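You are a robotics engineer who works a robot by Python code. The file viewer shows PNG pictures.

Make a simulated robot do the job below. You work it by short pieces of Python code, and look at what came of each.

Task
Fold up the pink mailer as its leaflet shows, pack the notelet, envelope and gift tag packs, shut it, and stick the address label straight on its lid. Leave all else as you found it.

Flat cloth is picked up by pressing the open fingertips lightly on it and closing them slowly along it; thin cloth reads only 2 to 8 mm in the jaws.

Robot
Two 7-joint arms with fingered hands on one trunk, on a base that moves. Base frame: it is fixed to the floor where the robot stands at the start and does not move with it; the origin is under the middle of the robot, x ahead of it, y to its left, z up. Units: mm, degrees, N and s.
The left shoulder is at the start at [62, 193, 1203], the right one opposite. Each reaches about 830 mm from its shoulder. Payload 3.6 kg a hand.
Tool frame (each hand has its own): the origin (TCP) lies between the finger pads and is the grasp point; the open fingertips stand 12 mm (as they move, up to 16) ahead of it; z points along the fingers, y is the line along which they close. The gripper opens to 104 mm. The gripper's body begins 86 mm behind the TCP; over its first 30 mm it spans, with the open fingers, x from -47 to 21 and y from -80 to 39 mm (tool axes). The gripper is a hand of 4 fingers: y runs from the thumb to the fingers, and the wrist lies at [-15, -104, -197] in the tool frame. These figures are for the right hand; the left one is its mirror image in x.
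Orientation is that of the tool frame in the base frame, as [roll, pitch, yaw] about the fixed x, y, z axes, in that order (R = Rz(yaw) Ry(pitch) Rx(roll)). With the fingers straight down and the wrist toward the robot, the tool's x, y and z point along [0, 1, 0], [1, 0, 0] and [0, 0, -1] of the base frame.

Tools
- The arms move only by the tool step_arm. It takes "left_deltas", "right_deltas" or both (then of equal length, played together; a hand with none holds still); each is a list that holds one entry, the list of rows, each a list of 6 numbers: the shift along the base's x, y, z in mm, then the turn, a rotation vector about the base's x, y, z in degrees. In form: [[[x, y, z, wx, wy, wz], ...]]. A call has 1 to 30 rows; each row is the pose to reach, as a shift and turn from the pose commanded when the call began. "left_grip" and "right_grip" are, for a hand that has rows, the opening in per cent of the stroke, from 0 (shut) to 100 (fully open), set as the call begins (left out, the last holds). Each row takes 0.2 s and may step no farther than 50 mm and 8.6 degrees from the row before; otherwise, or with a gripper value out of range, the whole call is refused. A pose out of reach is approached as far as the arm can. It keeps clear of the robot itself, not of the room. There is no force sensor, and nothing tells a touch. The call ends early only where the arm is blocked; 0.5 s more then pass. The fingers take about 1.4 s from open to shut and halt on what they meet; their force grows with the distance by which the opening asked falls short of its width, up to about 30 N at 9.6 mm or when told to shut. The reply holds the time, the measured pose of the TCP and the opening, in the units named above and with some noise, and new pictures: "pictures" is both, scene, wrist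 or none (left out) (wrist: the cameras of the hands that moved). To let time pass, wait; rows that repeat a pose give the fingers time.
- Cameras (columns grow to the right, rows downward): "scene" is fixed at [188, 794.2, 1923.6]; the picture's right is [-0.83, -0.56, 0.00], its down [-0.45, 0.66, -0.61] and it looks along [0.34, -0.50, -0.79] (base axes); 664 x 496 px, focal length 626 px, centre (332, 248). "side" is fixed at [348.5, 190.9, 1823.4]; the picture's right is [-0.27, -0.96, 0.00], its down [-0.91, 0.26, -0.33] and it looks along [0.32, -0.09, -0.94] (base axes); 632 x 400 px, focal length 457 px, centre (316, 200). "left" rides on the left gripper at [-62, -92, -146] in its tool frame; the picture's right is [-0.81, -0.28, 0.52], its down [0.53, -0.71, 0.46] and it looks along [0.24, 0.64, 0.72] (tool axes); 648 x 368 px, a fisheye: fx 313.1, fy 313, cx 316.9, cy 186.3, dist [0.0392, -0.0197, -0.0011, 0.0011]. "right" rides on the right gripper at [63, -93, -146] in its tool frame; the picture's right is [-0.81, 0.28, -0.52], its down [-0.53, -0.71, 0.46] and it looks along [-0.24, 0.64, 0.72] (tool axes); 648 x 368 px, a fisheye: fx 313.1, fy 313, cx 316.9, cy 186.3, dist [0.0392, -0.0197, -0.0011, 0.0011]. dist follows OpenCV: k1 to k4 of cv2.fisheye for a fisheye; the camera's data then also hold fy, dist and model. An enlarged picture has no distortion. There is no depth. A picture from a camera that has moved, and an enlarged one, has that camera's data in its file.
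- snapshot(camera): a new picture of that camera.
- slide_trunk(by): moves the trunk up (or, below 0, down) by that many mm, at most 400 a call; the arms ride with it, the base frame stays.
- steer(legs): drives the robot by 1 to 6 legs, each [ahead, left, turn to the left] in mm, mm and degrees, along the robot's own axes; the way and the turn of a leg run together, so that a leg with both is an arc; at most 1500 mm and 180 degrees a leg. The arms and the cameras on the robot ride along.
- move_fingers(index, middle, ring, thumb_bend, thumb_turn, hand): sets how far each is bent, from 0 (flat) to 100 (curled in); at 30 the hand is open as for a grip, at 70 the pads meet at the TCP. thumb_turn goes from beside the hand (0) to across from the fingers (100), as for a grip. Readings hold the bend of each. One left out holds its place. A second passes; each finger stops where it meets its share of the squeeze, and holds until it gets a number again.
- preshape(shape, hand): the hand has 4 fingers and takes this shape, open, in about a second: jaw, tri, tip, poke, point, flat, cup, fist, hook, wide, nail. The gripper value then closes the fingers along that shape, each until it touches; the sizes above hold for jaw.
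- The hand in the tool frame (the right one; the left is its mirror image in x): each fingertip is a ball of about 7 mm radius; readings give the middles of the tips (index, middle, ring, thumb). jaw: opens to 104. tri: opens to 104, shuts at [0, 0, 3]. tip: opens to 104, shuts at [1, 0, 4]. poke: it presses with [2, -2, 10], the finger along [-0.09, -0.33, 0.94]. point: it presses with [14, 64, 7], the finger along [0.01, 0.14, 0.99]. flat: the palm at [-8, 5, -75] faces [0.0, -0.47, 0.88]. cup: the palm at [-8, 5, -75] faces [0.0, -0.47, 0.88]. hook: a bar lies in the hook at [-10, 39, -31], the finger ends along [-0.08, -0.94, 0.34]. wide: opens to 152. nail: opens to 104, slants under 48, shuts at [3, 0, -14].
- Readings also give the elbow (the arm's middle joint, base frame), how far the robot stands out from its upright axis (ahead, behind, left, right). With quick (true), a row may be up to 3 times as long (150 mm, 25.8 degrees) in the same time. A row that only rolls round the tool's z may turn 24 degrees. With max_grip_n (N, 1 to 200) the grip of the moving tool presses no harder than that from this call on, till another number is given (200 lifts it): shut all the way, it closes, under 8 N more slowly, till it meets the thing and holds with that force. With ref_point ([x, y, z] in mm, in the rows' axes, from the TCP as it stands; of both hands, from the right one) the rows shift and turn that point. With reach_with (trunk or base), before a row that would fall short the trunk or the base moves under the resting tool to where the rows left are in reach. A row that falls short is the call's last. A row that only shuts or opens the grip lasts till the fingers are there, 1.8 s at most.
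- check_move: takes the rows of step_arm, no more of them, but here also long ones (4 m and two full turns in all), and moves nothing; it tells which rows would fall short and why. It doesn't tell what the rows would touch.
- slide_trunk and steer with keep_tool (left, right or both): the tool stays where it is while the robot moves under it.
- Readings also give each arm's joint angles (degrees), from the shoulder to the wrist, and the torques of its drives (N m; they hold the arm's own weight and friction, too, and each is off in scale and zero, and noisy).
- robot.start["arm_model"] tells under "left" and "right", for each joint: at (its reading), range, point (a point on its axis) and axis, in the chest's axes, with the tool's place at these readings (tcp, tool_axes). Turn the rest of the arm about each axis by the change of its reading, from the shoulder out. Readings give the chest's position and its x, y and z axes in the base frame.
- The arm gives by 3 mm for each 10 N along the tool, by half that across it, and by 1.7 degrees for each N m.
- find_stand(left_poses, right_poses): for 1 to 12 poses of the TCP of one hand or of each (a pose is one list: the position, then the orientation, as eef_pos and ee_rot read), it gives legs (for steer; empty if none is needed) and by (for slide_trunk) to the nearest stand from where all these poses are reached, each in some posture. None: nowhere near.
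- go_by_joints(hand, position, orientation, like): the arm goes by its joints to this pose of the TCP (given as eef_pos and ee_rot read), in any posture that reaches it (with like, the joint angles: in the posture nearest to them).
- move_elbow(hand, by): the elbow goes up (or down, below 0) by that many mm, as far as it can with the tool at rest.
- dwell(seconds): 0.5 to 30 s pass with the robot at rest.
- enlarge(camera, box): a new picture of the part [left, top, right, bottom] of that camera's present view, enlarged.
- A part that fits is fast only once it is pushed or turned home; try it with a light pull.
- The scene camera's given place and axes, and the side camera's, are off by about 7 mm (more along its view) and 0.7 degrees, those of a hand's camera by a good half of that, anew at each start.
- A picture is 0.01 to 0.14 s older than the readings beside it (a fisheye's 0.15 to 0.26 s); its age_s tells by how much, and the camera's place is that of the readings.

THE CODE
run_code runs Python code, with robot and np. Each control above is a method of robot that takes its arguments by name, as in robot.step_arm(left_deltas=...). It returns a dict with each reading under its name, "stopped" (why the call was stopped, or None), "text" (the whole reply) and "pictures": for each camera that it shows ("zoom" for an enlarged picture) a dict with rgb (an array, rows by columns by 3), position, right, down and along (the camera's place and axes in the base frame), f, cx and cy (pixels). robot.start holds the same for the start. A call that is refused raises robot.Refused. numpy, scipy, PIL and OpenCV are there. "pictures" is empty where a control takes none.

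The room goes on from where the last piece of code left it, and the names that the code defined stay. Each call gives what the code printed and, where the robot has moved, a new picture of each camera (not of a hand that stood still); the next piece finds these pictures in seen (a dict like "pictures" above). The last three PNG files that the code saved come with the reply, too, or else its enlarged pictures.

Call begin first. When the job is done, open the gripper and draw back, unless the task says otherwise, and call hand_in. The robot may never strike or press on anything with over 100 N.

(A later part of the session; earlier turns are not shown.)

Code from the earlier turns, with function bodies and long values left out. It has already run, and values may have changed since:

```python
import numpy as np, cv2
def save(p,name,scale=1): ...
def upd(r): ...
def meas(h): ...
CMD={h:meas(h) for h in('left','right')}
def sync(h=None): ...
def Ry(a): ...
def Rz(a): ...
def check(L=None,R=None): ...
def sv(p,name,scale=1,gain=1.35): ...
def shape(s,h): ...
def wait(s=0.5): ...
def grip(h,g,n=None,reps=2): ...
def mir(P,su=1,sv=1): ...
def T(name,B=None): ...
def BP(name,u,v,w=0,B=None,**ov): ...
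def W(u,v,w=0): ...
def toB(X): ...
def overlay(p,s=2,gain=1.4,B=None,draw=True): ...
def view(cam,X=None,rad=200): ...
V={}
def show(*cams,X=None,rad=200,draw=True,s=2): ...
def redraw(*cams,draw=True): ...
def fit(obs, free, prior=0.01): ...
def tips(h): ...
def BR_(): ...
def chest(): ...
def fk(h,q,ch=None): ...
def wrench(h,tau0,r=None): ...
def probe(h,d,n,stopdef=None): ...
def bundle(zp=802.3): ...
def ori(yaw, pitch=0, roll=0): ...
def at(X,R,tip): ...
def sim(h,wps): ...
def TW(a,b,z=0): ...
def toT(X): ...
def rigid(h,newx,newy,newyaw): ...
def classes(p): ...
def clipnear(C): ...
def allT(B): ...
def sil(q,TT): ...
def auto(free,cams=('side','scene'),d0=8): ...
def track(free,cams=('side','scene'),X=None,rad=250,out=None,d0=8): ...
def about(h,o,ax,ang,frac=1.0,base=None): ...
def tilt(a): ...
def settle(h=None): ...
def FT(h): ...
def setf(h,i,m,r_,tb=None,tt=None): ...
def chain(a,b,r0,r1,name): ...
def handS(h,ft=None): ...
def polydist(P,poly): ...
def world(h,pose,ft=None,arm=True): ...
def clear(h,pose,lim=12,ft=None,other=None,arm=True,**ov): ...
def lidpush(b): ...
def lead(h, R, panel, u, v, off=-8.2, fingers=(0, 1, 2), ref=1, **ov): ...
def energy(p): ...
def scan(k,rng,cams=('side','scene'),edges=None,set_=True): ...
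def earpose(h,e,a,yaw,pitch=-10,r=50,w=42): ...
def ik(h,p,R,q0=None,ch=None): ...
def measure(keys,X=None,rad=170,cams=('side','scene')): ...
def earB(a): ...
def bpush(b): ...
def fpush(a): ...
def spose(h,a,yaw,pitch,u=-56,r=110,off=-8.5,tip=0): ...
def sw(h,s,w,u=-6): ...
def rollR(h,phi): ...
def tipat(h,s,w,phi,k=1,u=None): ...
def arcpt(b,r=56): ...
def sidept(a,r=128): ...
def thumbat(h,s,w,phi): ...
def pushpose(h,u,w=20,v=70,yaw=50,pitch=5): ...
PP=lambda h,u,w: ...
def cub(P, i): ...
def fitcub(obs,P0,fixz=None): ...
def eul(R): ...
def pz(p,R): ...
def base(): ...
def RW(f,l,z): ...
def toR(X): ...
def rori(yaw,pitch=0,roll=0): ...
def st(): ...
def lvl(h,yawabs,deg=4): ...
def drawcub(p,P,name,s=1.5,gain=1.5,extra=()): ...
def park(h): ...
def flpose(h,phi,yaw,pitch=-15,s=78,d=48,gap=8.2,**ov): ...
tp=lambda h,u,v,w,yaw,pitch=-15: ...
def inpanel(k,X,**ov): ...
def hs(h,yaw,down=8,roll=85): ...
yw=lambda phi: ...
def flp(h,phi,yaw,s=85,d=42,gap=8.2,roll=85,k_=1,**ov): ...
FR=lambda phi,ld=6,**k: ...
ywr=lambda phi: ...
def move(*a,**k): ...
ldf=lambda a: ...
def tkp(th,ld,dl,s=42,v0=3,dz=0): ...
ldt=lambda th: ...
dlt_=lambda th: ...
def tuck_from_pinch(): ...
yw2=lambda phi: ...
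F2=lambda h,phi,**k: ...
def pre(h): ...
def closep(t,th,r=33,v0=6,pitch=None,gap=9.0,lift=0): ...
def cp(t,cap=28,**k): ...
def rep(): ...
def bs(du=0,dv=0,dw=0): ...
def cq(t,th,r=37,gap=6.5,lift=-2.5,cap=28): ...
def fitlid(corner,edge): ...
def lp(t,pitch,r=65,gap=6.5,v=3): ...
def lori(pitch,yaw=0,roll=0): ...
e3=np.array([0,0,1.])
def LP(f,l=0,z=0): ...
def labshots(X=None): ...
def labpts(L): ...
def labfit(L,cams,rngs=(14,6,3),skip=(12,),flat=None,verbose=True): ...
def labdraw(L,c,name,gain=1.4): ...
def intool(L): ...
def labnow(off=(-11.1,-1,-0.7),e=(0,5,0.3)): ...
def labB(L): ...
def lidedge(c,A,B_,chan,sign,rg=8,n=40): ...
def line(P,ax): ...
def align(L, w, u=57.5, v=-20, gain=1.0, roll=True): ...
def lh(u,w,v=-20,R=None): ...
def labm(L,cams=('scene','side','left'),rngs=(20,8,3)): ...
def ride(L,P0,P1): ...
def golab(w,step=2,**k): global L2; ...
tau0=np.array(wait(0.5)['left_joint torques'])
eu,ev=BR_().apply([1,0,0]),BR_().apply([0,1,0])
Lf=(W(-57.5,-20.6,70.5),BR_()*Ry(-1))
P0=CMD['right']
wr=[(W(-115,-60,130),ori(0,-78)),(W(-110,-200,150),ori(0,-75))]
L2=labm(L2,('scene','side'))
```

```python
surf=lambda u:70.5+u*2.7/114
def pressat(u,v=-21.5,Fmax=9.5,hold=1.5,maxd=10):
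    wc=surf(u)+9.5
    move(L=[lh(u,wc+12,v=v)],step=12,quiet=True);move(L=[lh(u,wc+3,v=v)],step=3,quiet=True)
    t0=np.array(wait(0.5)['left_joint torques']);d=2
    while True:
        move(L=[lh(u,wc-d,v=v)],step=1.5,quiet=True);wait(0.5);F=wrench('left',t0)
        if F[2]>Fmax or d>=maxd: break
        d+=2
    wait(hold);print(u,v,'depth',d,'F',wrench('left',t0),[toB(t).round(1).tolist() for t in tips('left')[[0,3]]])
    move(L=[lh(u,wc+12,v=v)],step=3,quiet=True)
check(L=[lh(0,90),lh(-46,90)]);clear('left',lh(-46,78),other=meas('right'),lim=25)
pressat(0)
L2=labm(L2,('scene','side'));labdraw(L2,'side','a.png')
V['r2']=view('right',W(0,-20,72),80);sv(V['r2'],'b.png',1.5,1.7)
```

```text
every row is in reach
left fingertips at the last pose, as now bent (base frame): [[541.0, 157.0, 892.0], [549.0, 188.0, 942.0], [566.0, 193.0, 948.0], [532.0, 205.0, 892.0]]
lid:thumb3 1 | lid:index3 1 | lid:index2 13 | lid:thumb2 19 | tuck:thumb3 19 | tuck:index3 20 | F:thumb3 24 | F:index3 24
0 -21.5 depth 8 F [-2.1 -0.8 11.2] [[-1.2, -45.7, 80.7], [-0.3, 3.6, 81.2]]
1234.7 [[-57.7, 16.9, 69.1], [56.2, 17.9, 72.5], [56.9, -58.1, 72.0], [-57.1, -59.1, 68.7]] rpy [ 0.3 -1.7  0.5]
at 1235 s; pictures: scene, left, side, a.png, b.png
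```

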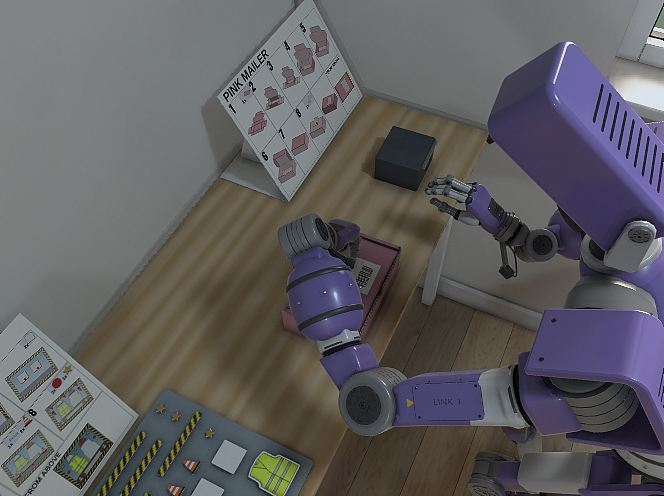

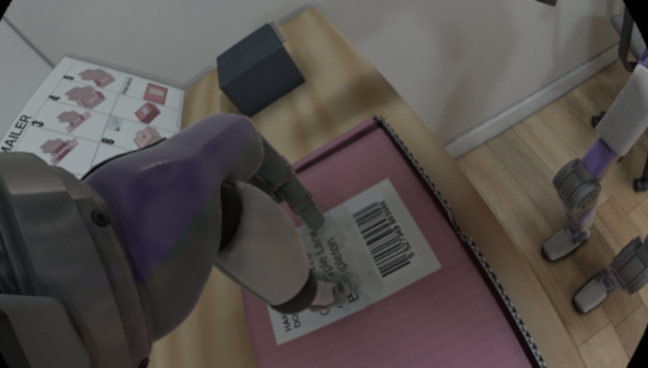

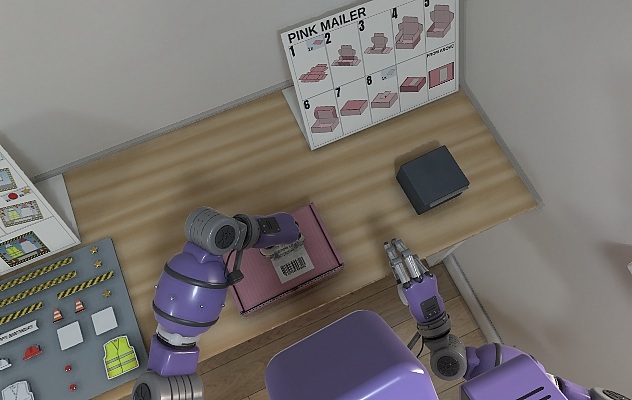

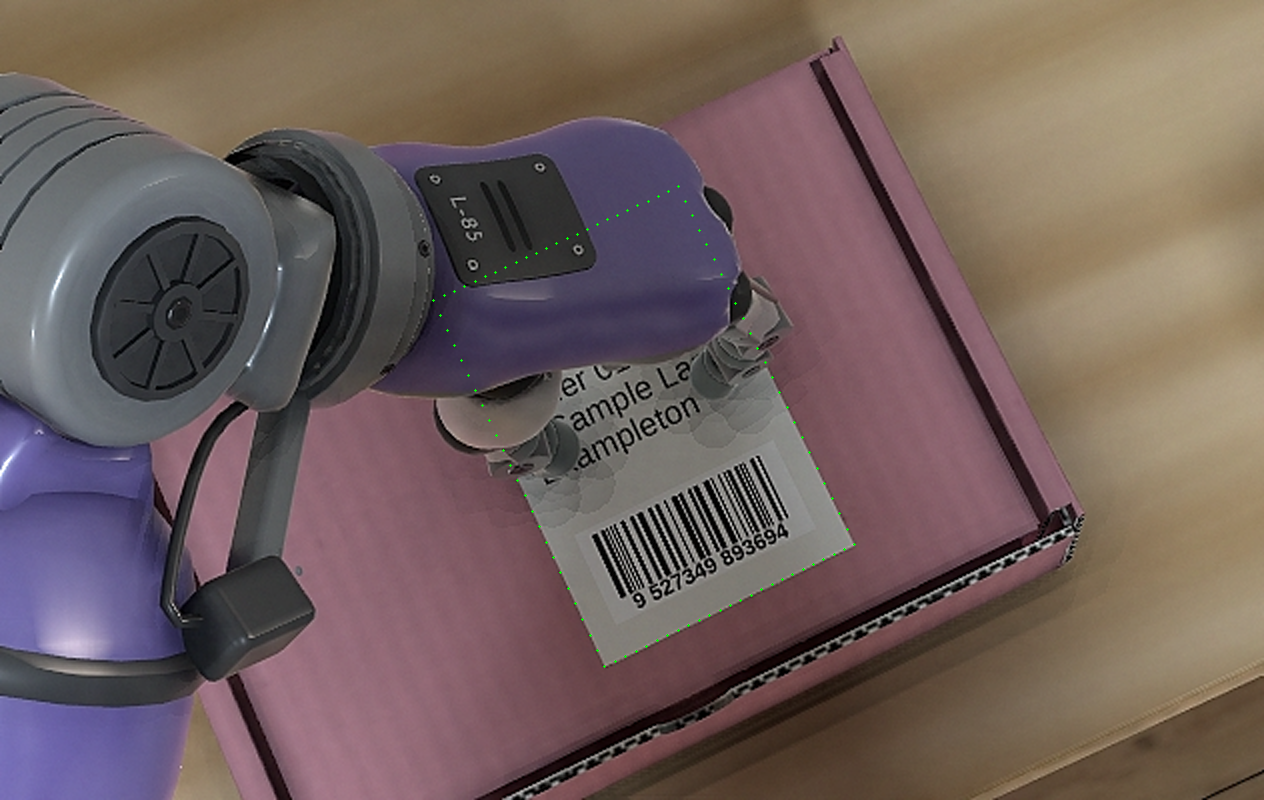

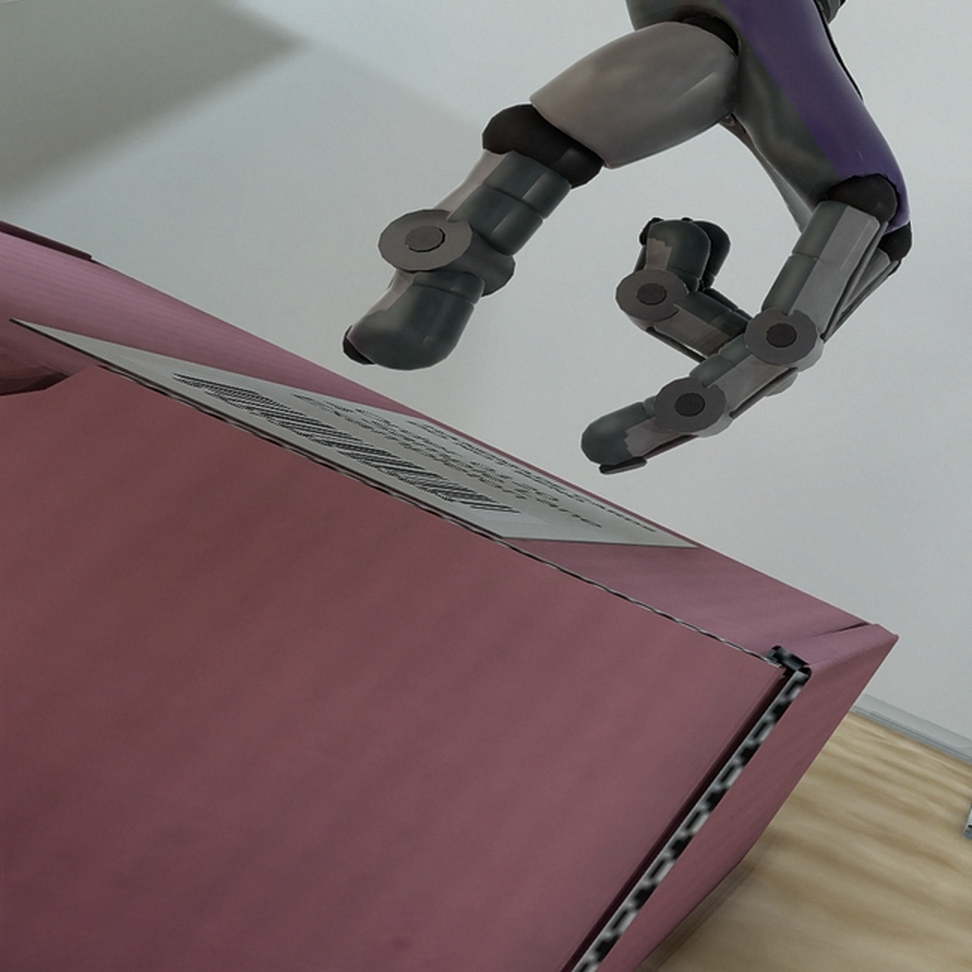

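```python
for u in (-22,-45,24,46): pressat(u,Fmax=8.5,maxd=8)
grip('left',4,200,reps=3);settle('left');ftl=FT('left');mid=(ftl[0]+ftl[3])/2
for u in (38,0,-38): pressat(u,Fmax=8.5,maxd=8)
L2=labm(L2,('scene','side'));labdraw(L2,'side','a.png')
```

```text
-22 -21.5 depth 8 F [-1.3  1.6 10.8] [[-24.1, -44.1, 79.3], [-24.3, 4.4, 80.2]]
-45 -21.5 depth 8 F [ 0.5 -1.4  8. ] [[-46.2, -44.2, 76.5], [-45.4, 4.8, 76.7]]
24 -21.5 depth 8 F [-3.   1.  11.4] [[22.6, -44.8, 78.8], [22.9, 2.7, 79.0]]
46 -21.5 depth 8 F [-2.5  1.3  9.5] [[44.3, -45.6, 80.1], [44.5, 2.7, 81.4]]
left w 5.0 [68.0, 93.0, 95.0, 68.0, 100.0] [[-1.0, 8.6, 3.5], [8.7, -3.6, -47.6], [24.6, -7.2, -55.2], [-0.6, -10.2, 3.0]] 
left [68.0, 93.0, 95.0, 68.0, 100.0] [[-1.0, 8.6, 3.5], [8.7, -3.6, -47.6], [24.6, -7.2, -55.2], [-0.6, -10.2, 3.0]]
38 -21.5 depth 8 F [ 0.3 -2.1  9.8] [[36.8, -31.1, 79.6], [39.1, -12.6, 80.9]]
0 -21.5 depth 8 F [-2.1  2.1 11.1] [[-1.9, -29.8, 78.7], [-0.8, -10.5, 78.6]]
-38 -21.5 depth 8 F [-4.1 -0.1 12. ] [[-40.9, -30.6, 78.6], [-39.2, -12.0, 79.4]]
1313.6 [[-57.5, 16.8, 68.8], [56.4, 17.7, 71.1], [57.0, -58.3, 71.0], [-57.0, -59.2, 68.7]] rpy [ 0.1 -1.2  0.4]
at 1314 s; pictures: scene, left, side, a.png
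```

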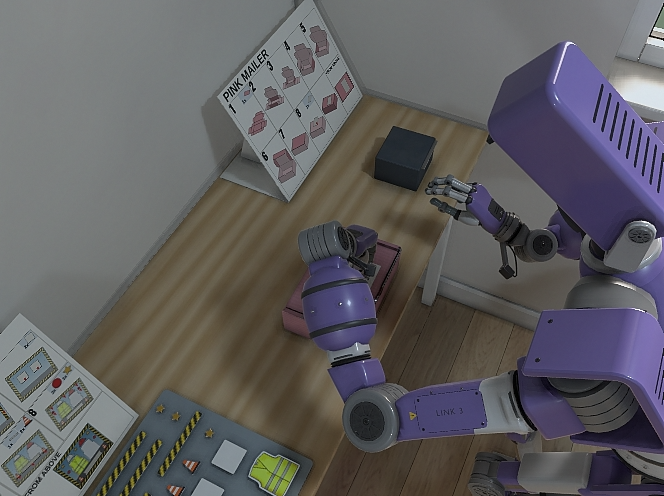

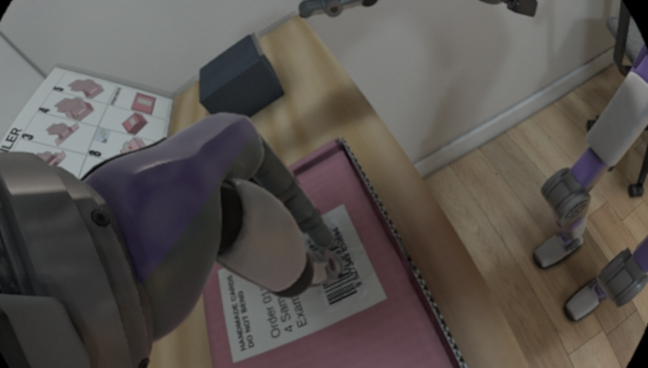

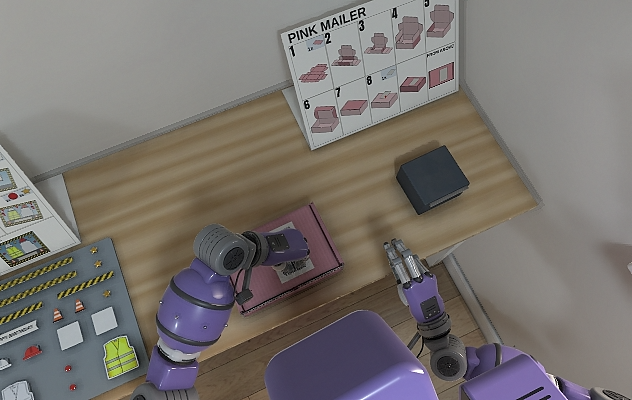

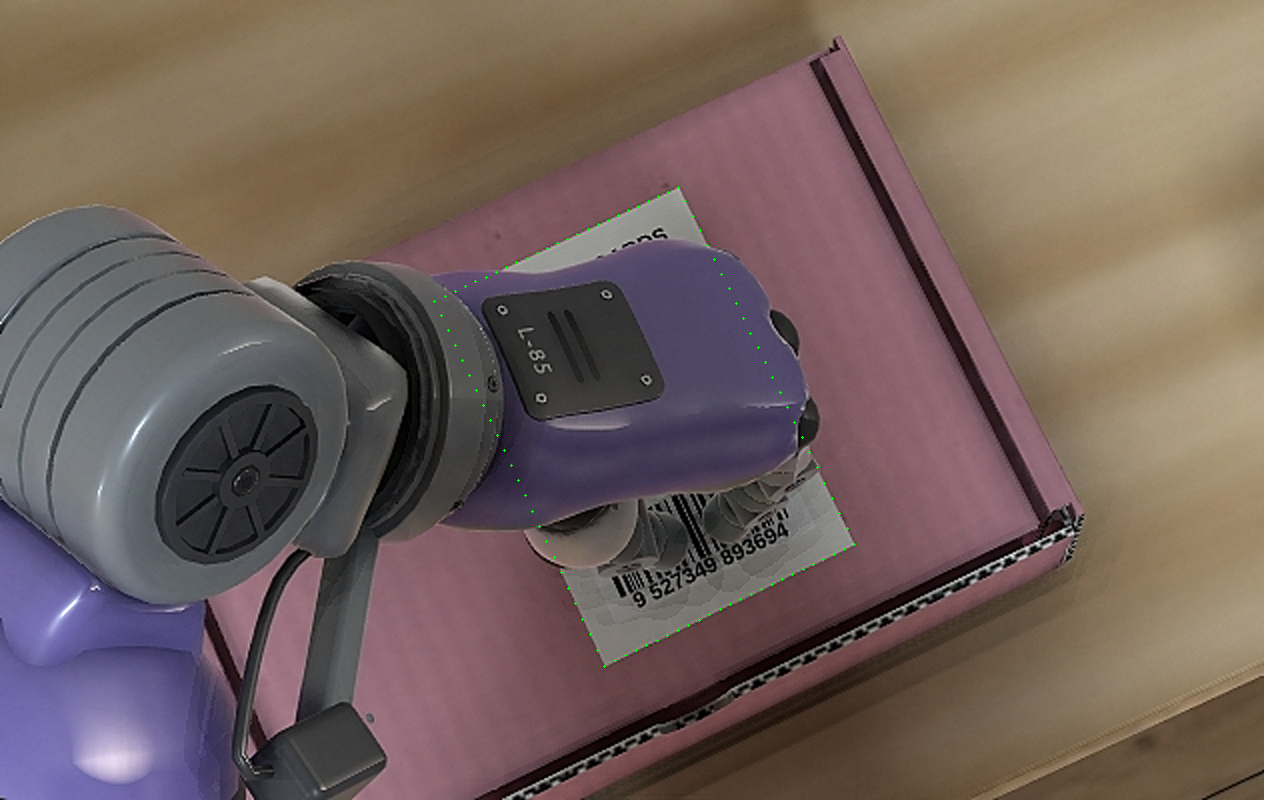

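```python
def relpos():
    global L2
    V['side']=view('side',W(0,0,72),125);V['scene']=view('scene',W(0,0,72),125)
    L2=labfit(L2,('scene','side'),rngs=(25,10,5,3),verbose=False);labB(L2)
    print('  lid back',line(lidedge('side',W(77,-50,72),W(77,-100,72),(1,-1,0),1,rg=20),1),'right',line(lidedge('side',W(70,-107,72),W(-50,-107,70),(1,0,0),1,rg=12),0))
relpos()
u=-38;wc=surf(u)+9.5
move(L=[lh(u,wc+3)],step=3,quiet=True);t0=np.array(wait(0.5)['left_joint torques'])
move(L=[lh(u,wc-3.5)],step=1.5,quiet=True);wait(0.5);print(wrench('left',t0),toB(tips('left')[0]))
move(L=[lh(u+8,wc-3.3)],step=1,quiet=True);wait(0.5);print(wrench('left',t0),toB(tips('left')[0]))
move(L=[lh(u+8,wc+12)],step=3,quiet=True)
wl=[(W(-20,30,135),ori(-80,0,-5)),(W(-10,200,150),ori(-45,-15))]
check(L=wl);move(L=wl,step=15);wait(0.5)
relpos();labdraw(L2,'side','a.png');labdraw(L2,'scene','b.png')
```

```text
[[-57.4, 16.9, 67.8], [56.6, 17.6, 70.3], [57.0, -58.4, 71.4], [-57.0, -59.1, 68.9]] rpy [-0.8 -1.3  0.3]
  lid back (np.float64(76.04), np.float64(0.24), 0.03) right (np.float64(-107.54), np.float64(-0.17), 0.05)
[-0.9  1.5  2.9] [-38.9 -28.8  76.8]
[-2.6 -0.5  4.3] [-31.6 -29.4  78.6]
every row is in reach
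left fingertips at the last pose, as now bent (base frame): [[542.0, 397.0, 950.0], [526.0, 419.0, 996.0], [532.0, 436.0, 1004.0], [528.0, 409.0, 946.0]]
left [534.6 404.1 949.4] err [-1.4  1.  -2.1] rot err [-0.1  0.1 -0.3] w 6.8
[[-57.5, 16.8, 69.2], [56.4, 17.6, 72.5], [57.0, -58.4, 72.0], [-57.0, -59.2, 68.7]] rpy [ 0.4 -1.6  0.4]
  lid back (np.float64(76.18), np.float64(0.14), 0.08) right (np.float64(-107.55), np.float64(-0.16), 0.04)
at 1325 s; pictures: scene, left, side, a.png, b.png
```

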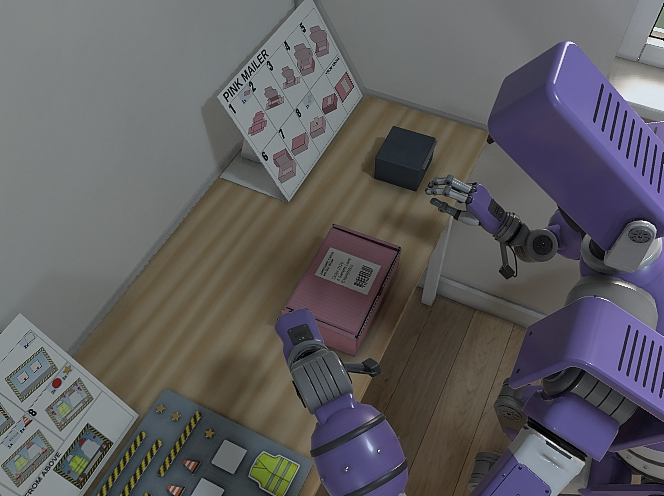

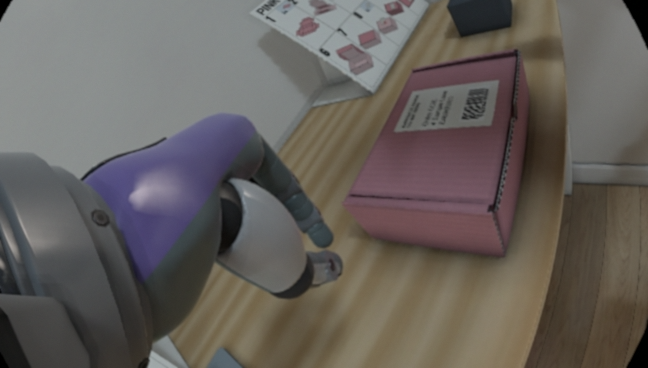

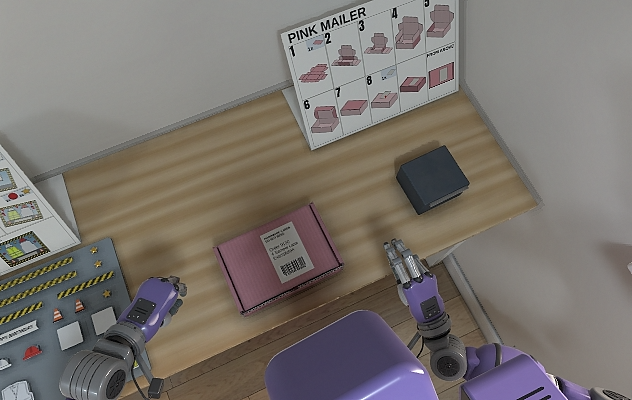

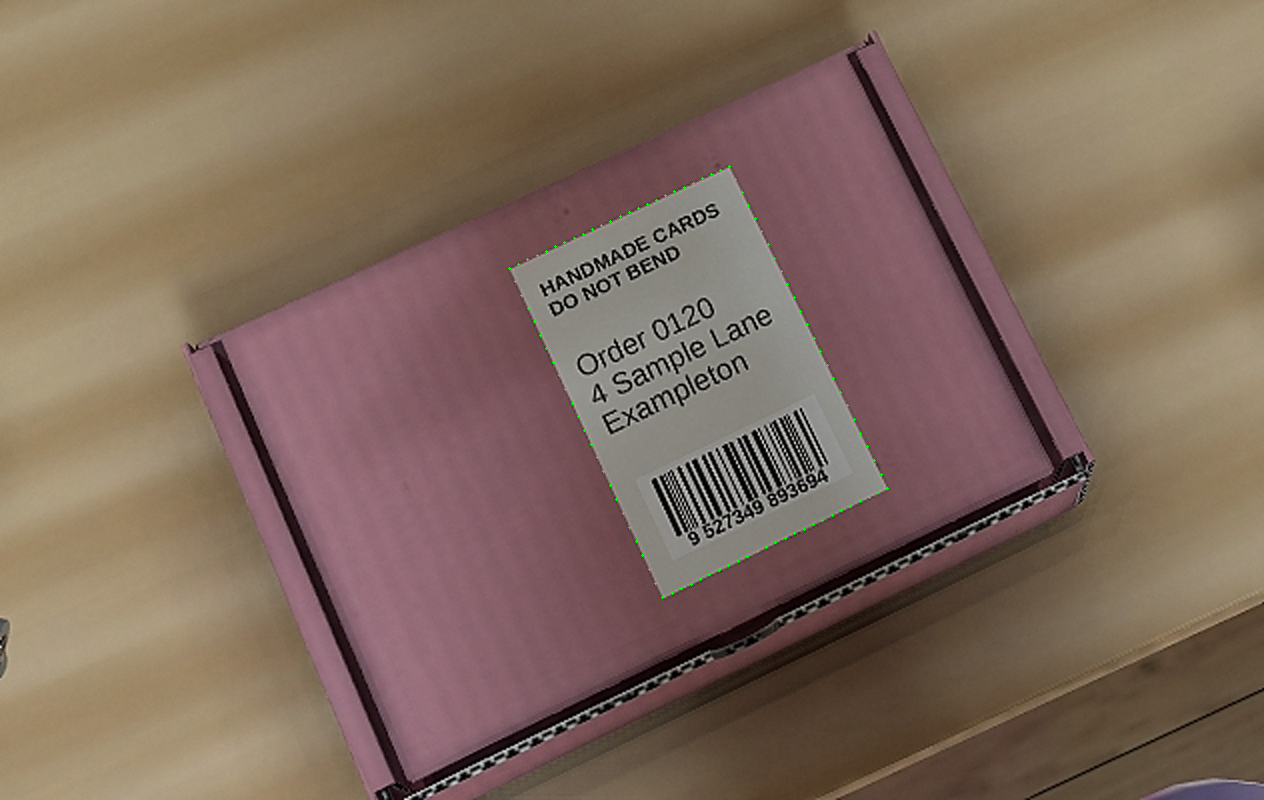

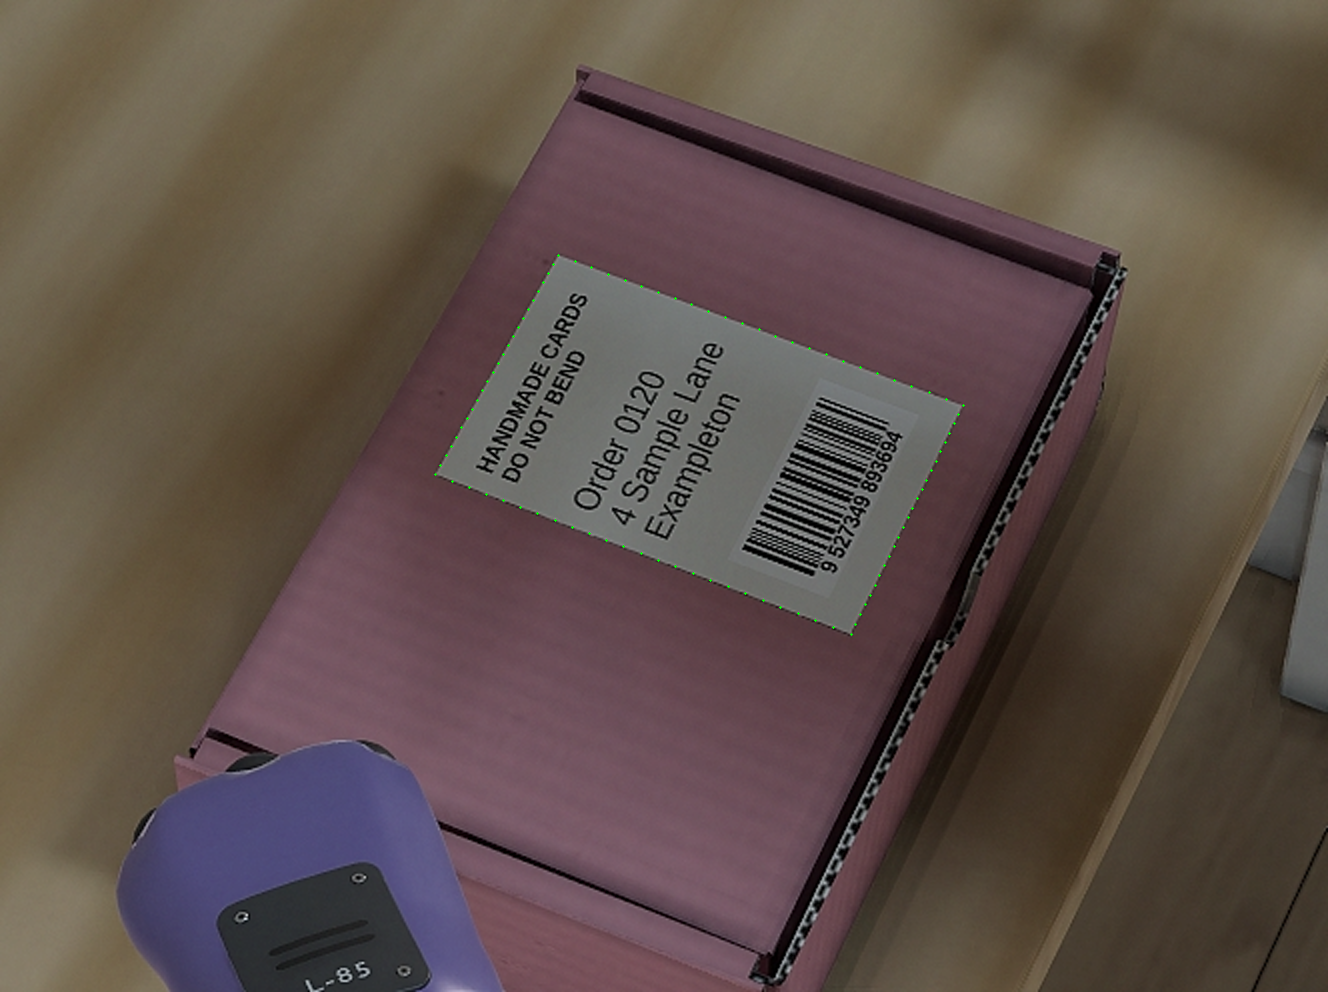

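```python
shape('jaw','left');shape('jaw','right');grip('right',100,200,reps=3);grip('left',100,200,reps=3)
wl=[(TW(545,350,1010),ori(-25,-30))];wr=[(TW(500,-110,1000),ori(0,-72))]
check(L=wl,R=wr);clear('left',wl[0],lim=40);clear('right',wr[0],lim=40)
```

```text
jaw [32.0, 34.0, 37.0, 33.0, 97.0] [[-6.1, 55.0, 3.9], [10.7, 53.4, 5.5], [28.0, 51.2, 1.9], [0.4, -58.0, 1.8]] 96.4
jaw [31.0, 31.0, 34.0, 33.0, 97.0] [[5.9, 58.3, 3.4], [-10.9, 57.9, 4.1], [-28.2, 54.6, 1.7], [0.3, -58.5, 2.1]] 97.6
right w 97.1 [31.0, 30.0, 30.0, 33.0, 97.0] [[5.9, 58.3, 3.4], [-11.2, 59.2, 4.3], [-26.9, 59.2, -0.4], [0.0, -59.0, 1.8]] 
left w 100.9 [31.0, 30.0, 30.0, 32.0, 97.0] [[-6.0, 56.2, 3.7], [11.1, 58.8, 4.0], [26.8, 60.3, 0.1], [-1.0, -59.5, 2.3]] 
right hand would fall short: row 1 (row 1: joint 4 at its end (1 is at the shoulder); short by 7.0 mm and 1.0 degrees; the last pose is in reach with the trunk moved by 50.0 mm; with reach_with the robot looks for a place from which the rows are in reach)
left fingertips at the last pose, as now bent (base frame): [[534.0, 408.0, 1035.0], [541.0, 423.0, 1036.0], [544.0, 439.0, 1040.0], [438.0, 440.0, 978.0]]
right fingertips at the last pose, as now bent (base frame): [[529.0, -25.0, 1052.0], [533.0, -42.0, 1053.0], [532.0, -58.0, 1054.0], [493.0, -38.0, 941.0]]
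free
IK 4 sill:elbow 5
at 1330 s; pictures: scene, right, left, side
```

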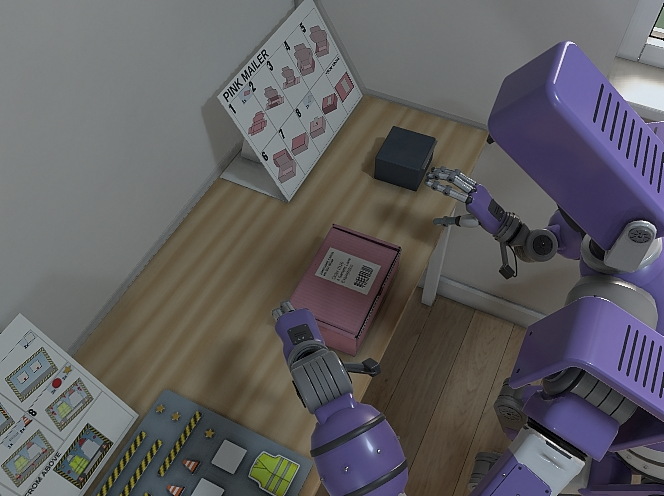

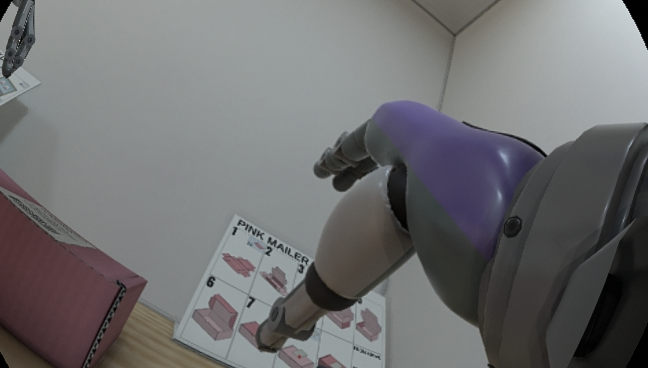

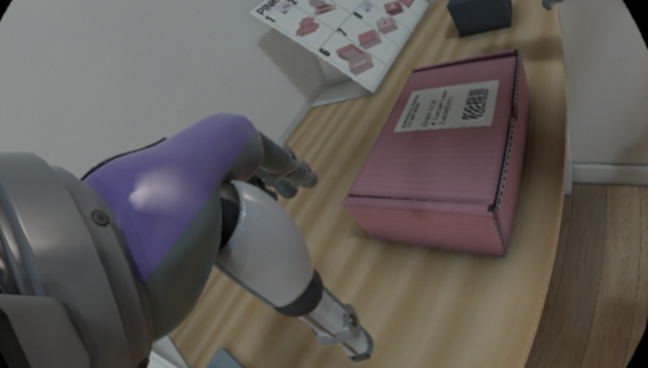

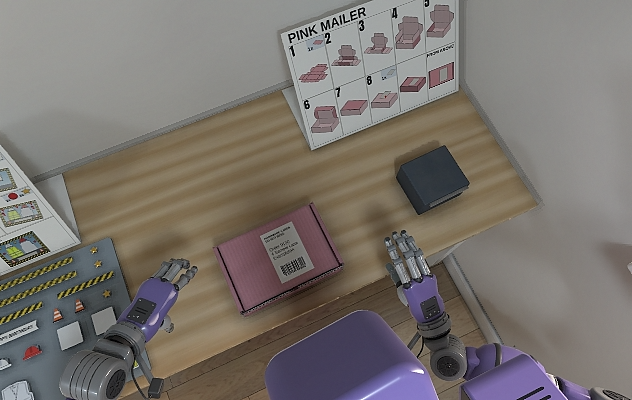

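```python
r=upd(robot.steer(legs=[[-45,70,0]]));print(r['stopped']);sync()
r=upd(robot.slide_trunk(by=90));print(r['stopped']);sync();st()
wait(10)
relpos()
S0=robot.start['pictures']
now={c:robot.snapshot(camera=c)['pictures'][c]['rgb'] for c in('scene','side')}
save(np.hstack([S0['scene']['rgb'],now['scene']]),'a.png');save(np.hstack([S0['side']['rgb'],now['side']]),'b.png')
V['scene']=view('scene',W(0,0,45),135);sv(V['scene'],'c.png',2,1.6)
```

```text
None
None
base T [ 44. 182.] [16.7, 186.7, 8.4] chest [  26.    1. 1263.] pitch 18.5 out [568.0, 260.0, 528.0, 382.0] travel [-482.0, 54.0] 
   left tcp T [ 542.  394. 1038.] elbow T [ 196.  632. 1116.]
   right tcp T [ 454.  -11. 1039.] elbow T [ -33. -133.  995.]
[[-57.6, 16.9, 69.2], [56.4, 17.6, 72.4], [56.9, -58.4, 72.0], [-57.0, -59.1, 68.8]] rpy [ 0.3 -1.6  0.4]
  lid back (np.float64(76.47), np.float64(-0.06), 0.07) right (np.float64(-107.56), np.float64(-0.14), 0.04)
at 1352 s; pictures: scene, right, left, side, a.png, b.png, c.png
```

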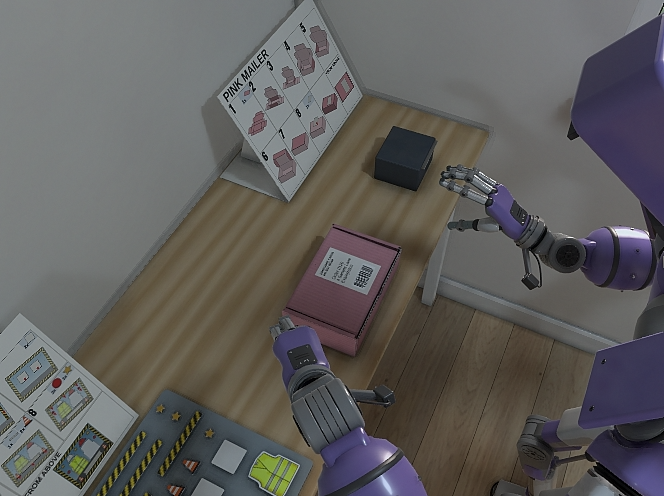

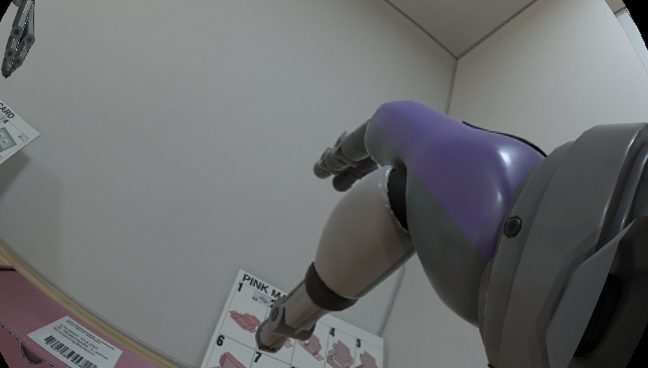

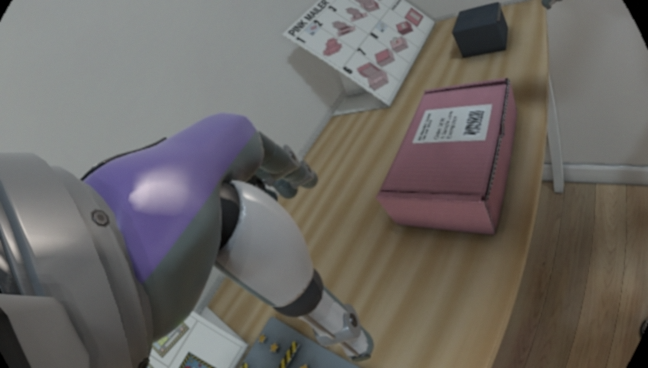

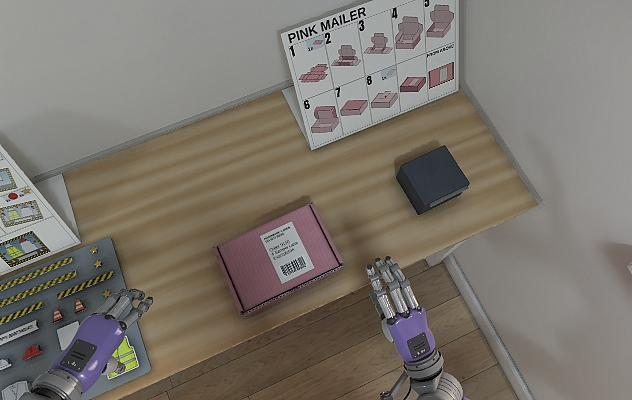

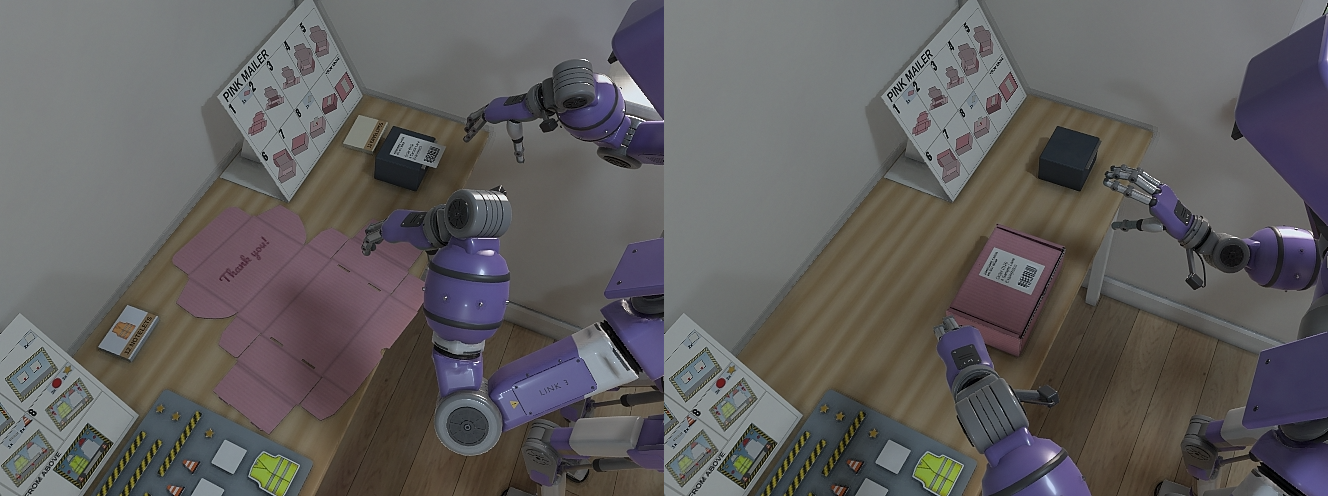

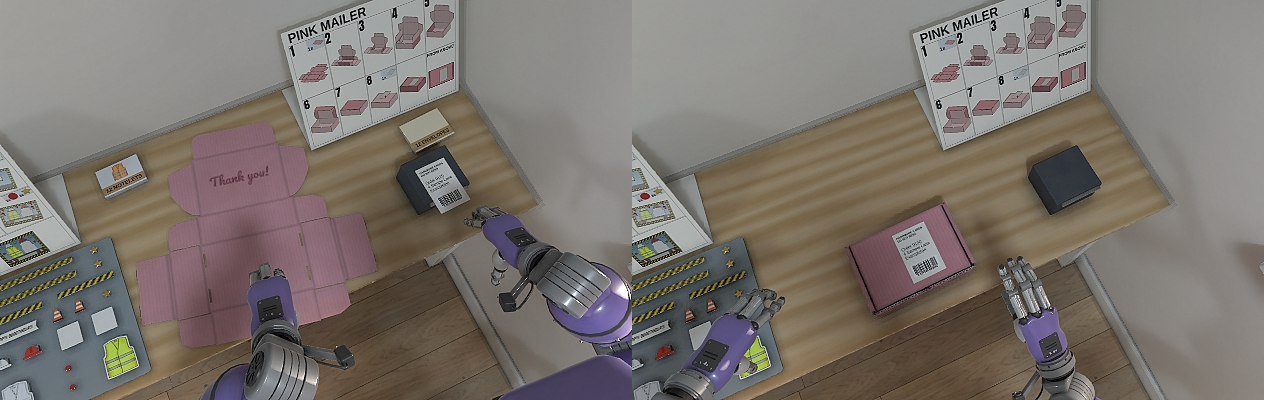

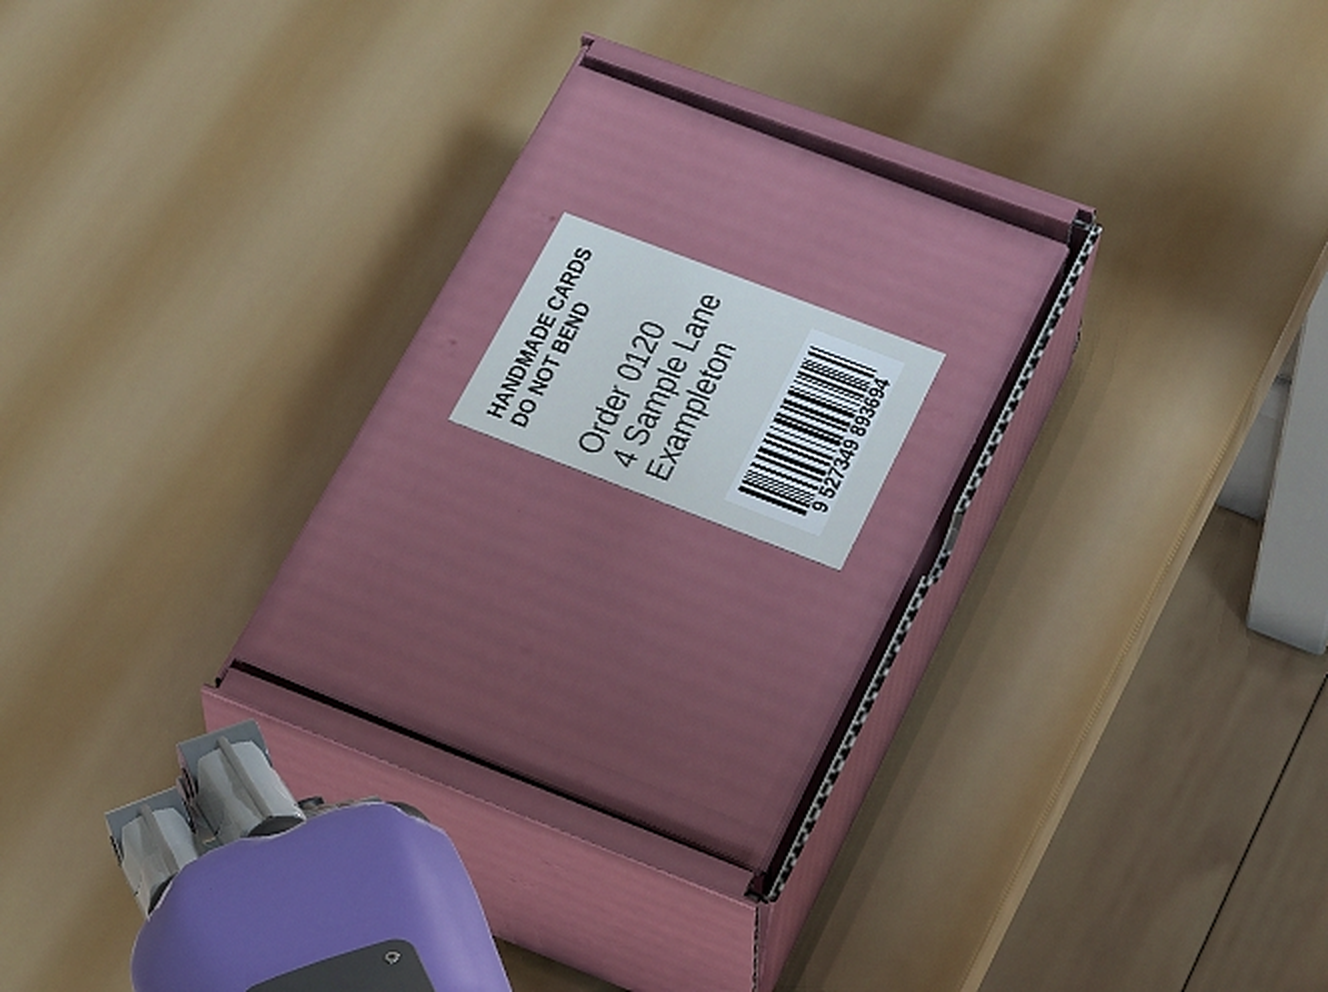

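Request:
hand_in()

```text
Handed in.
```

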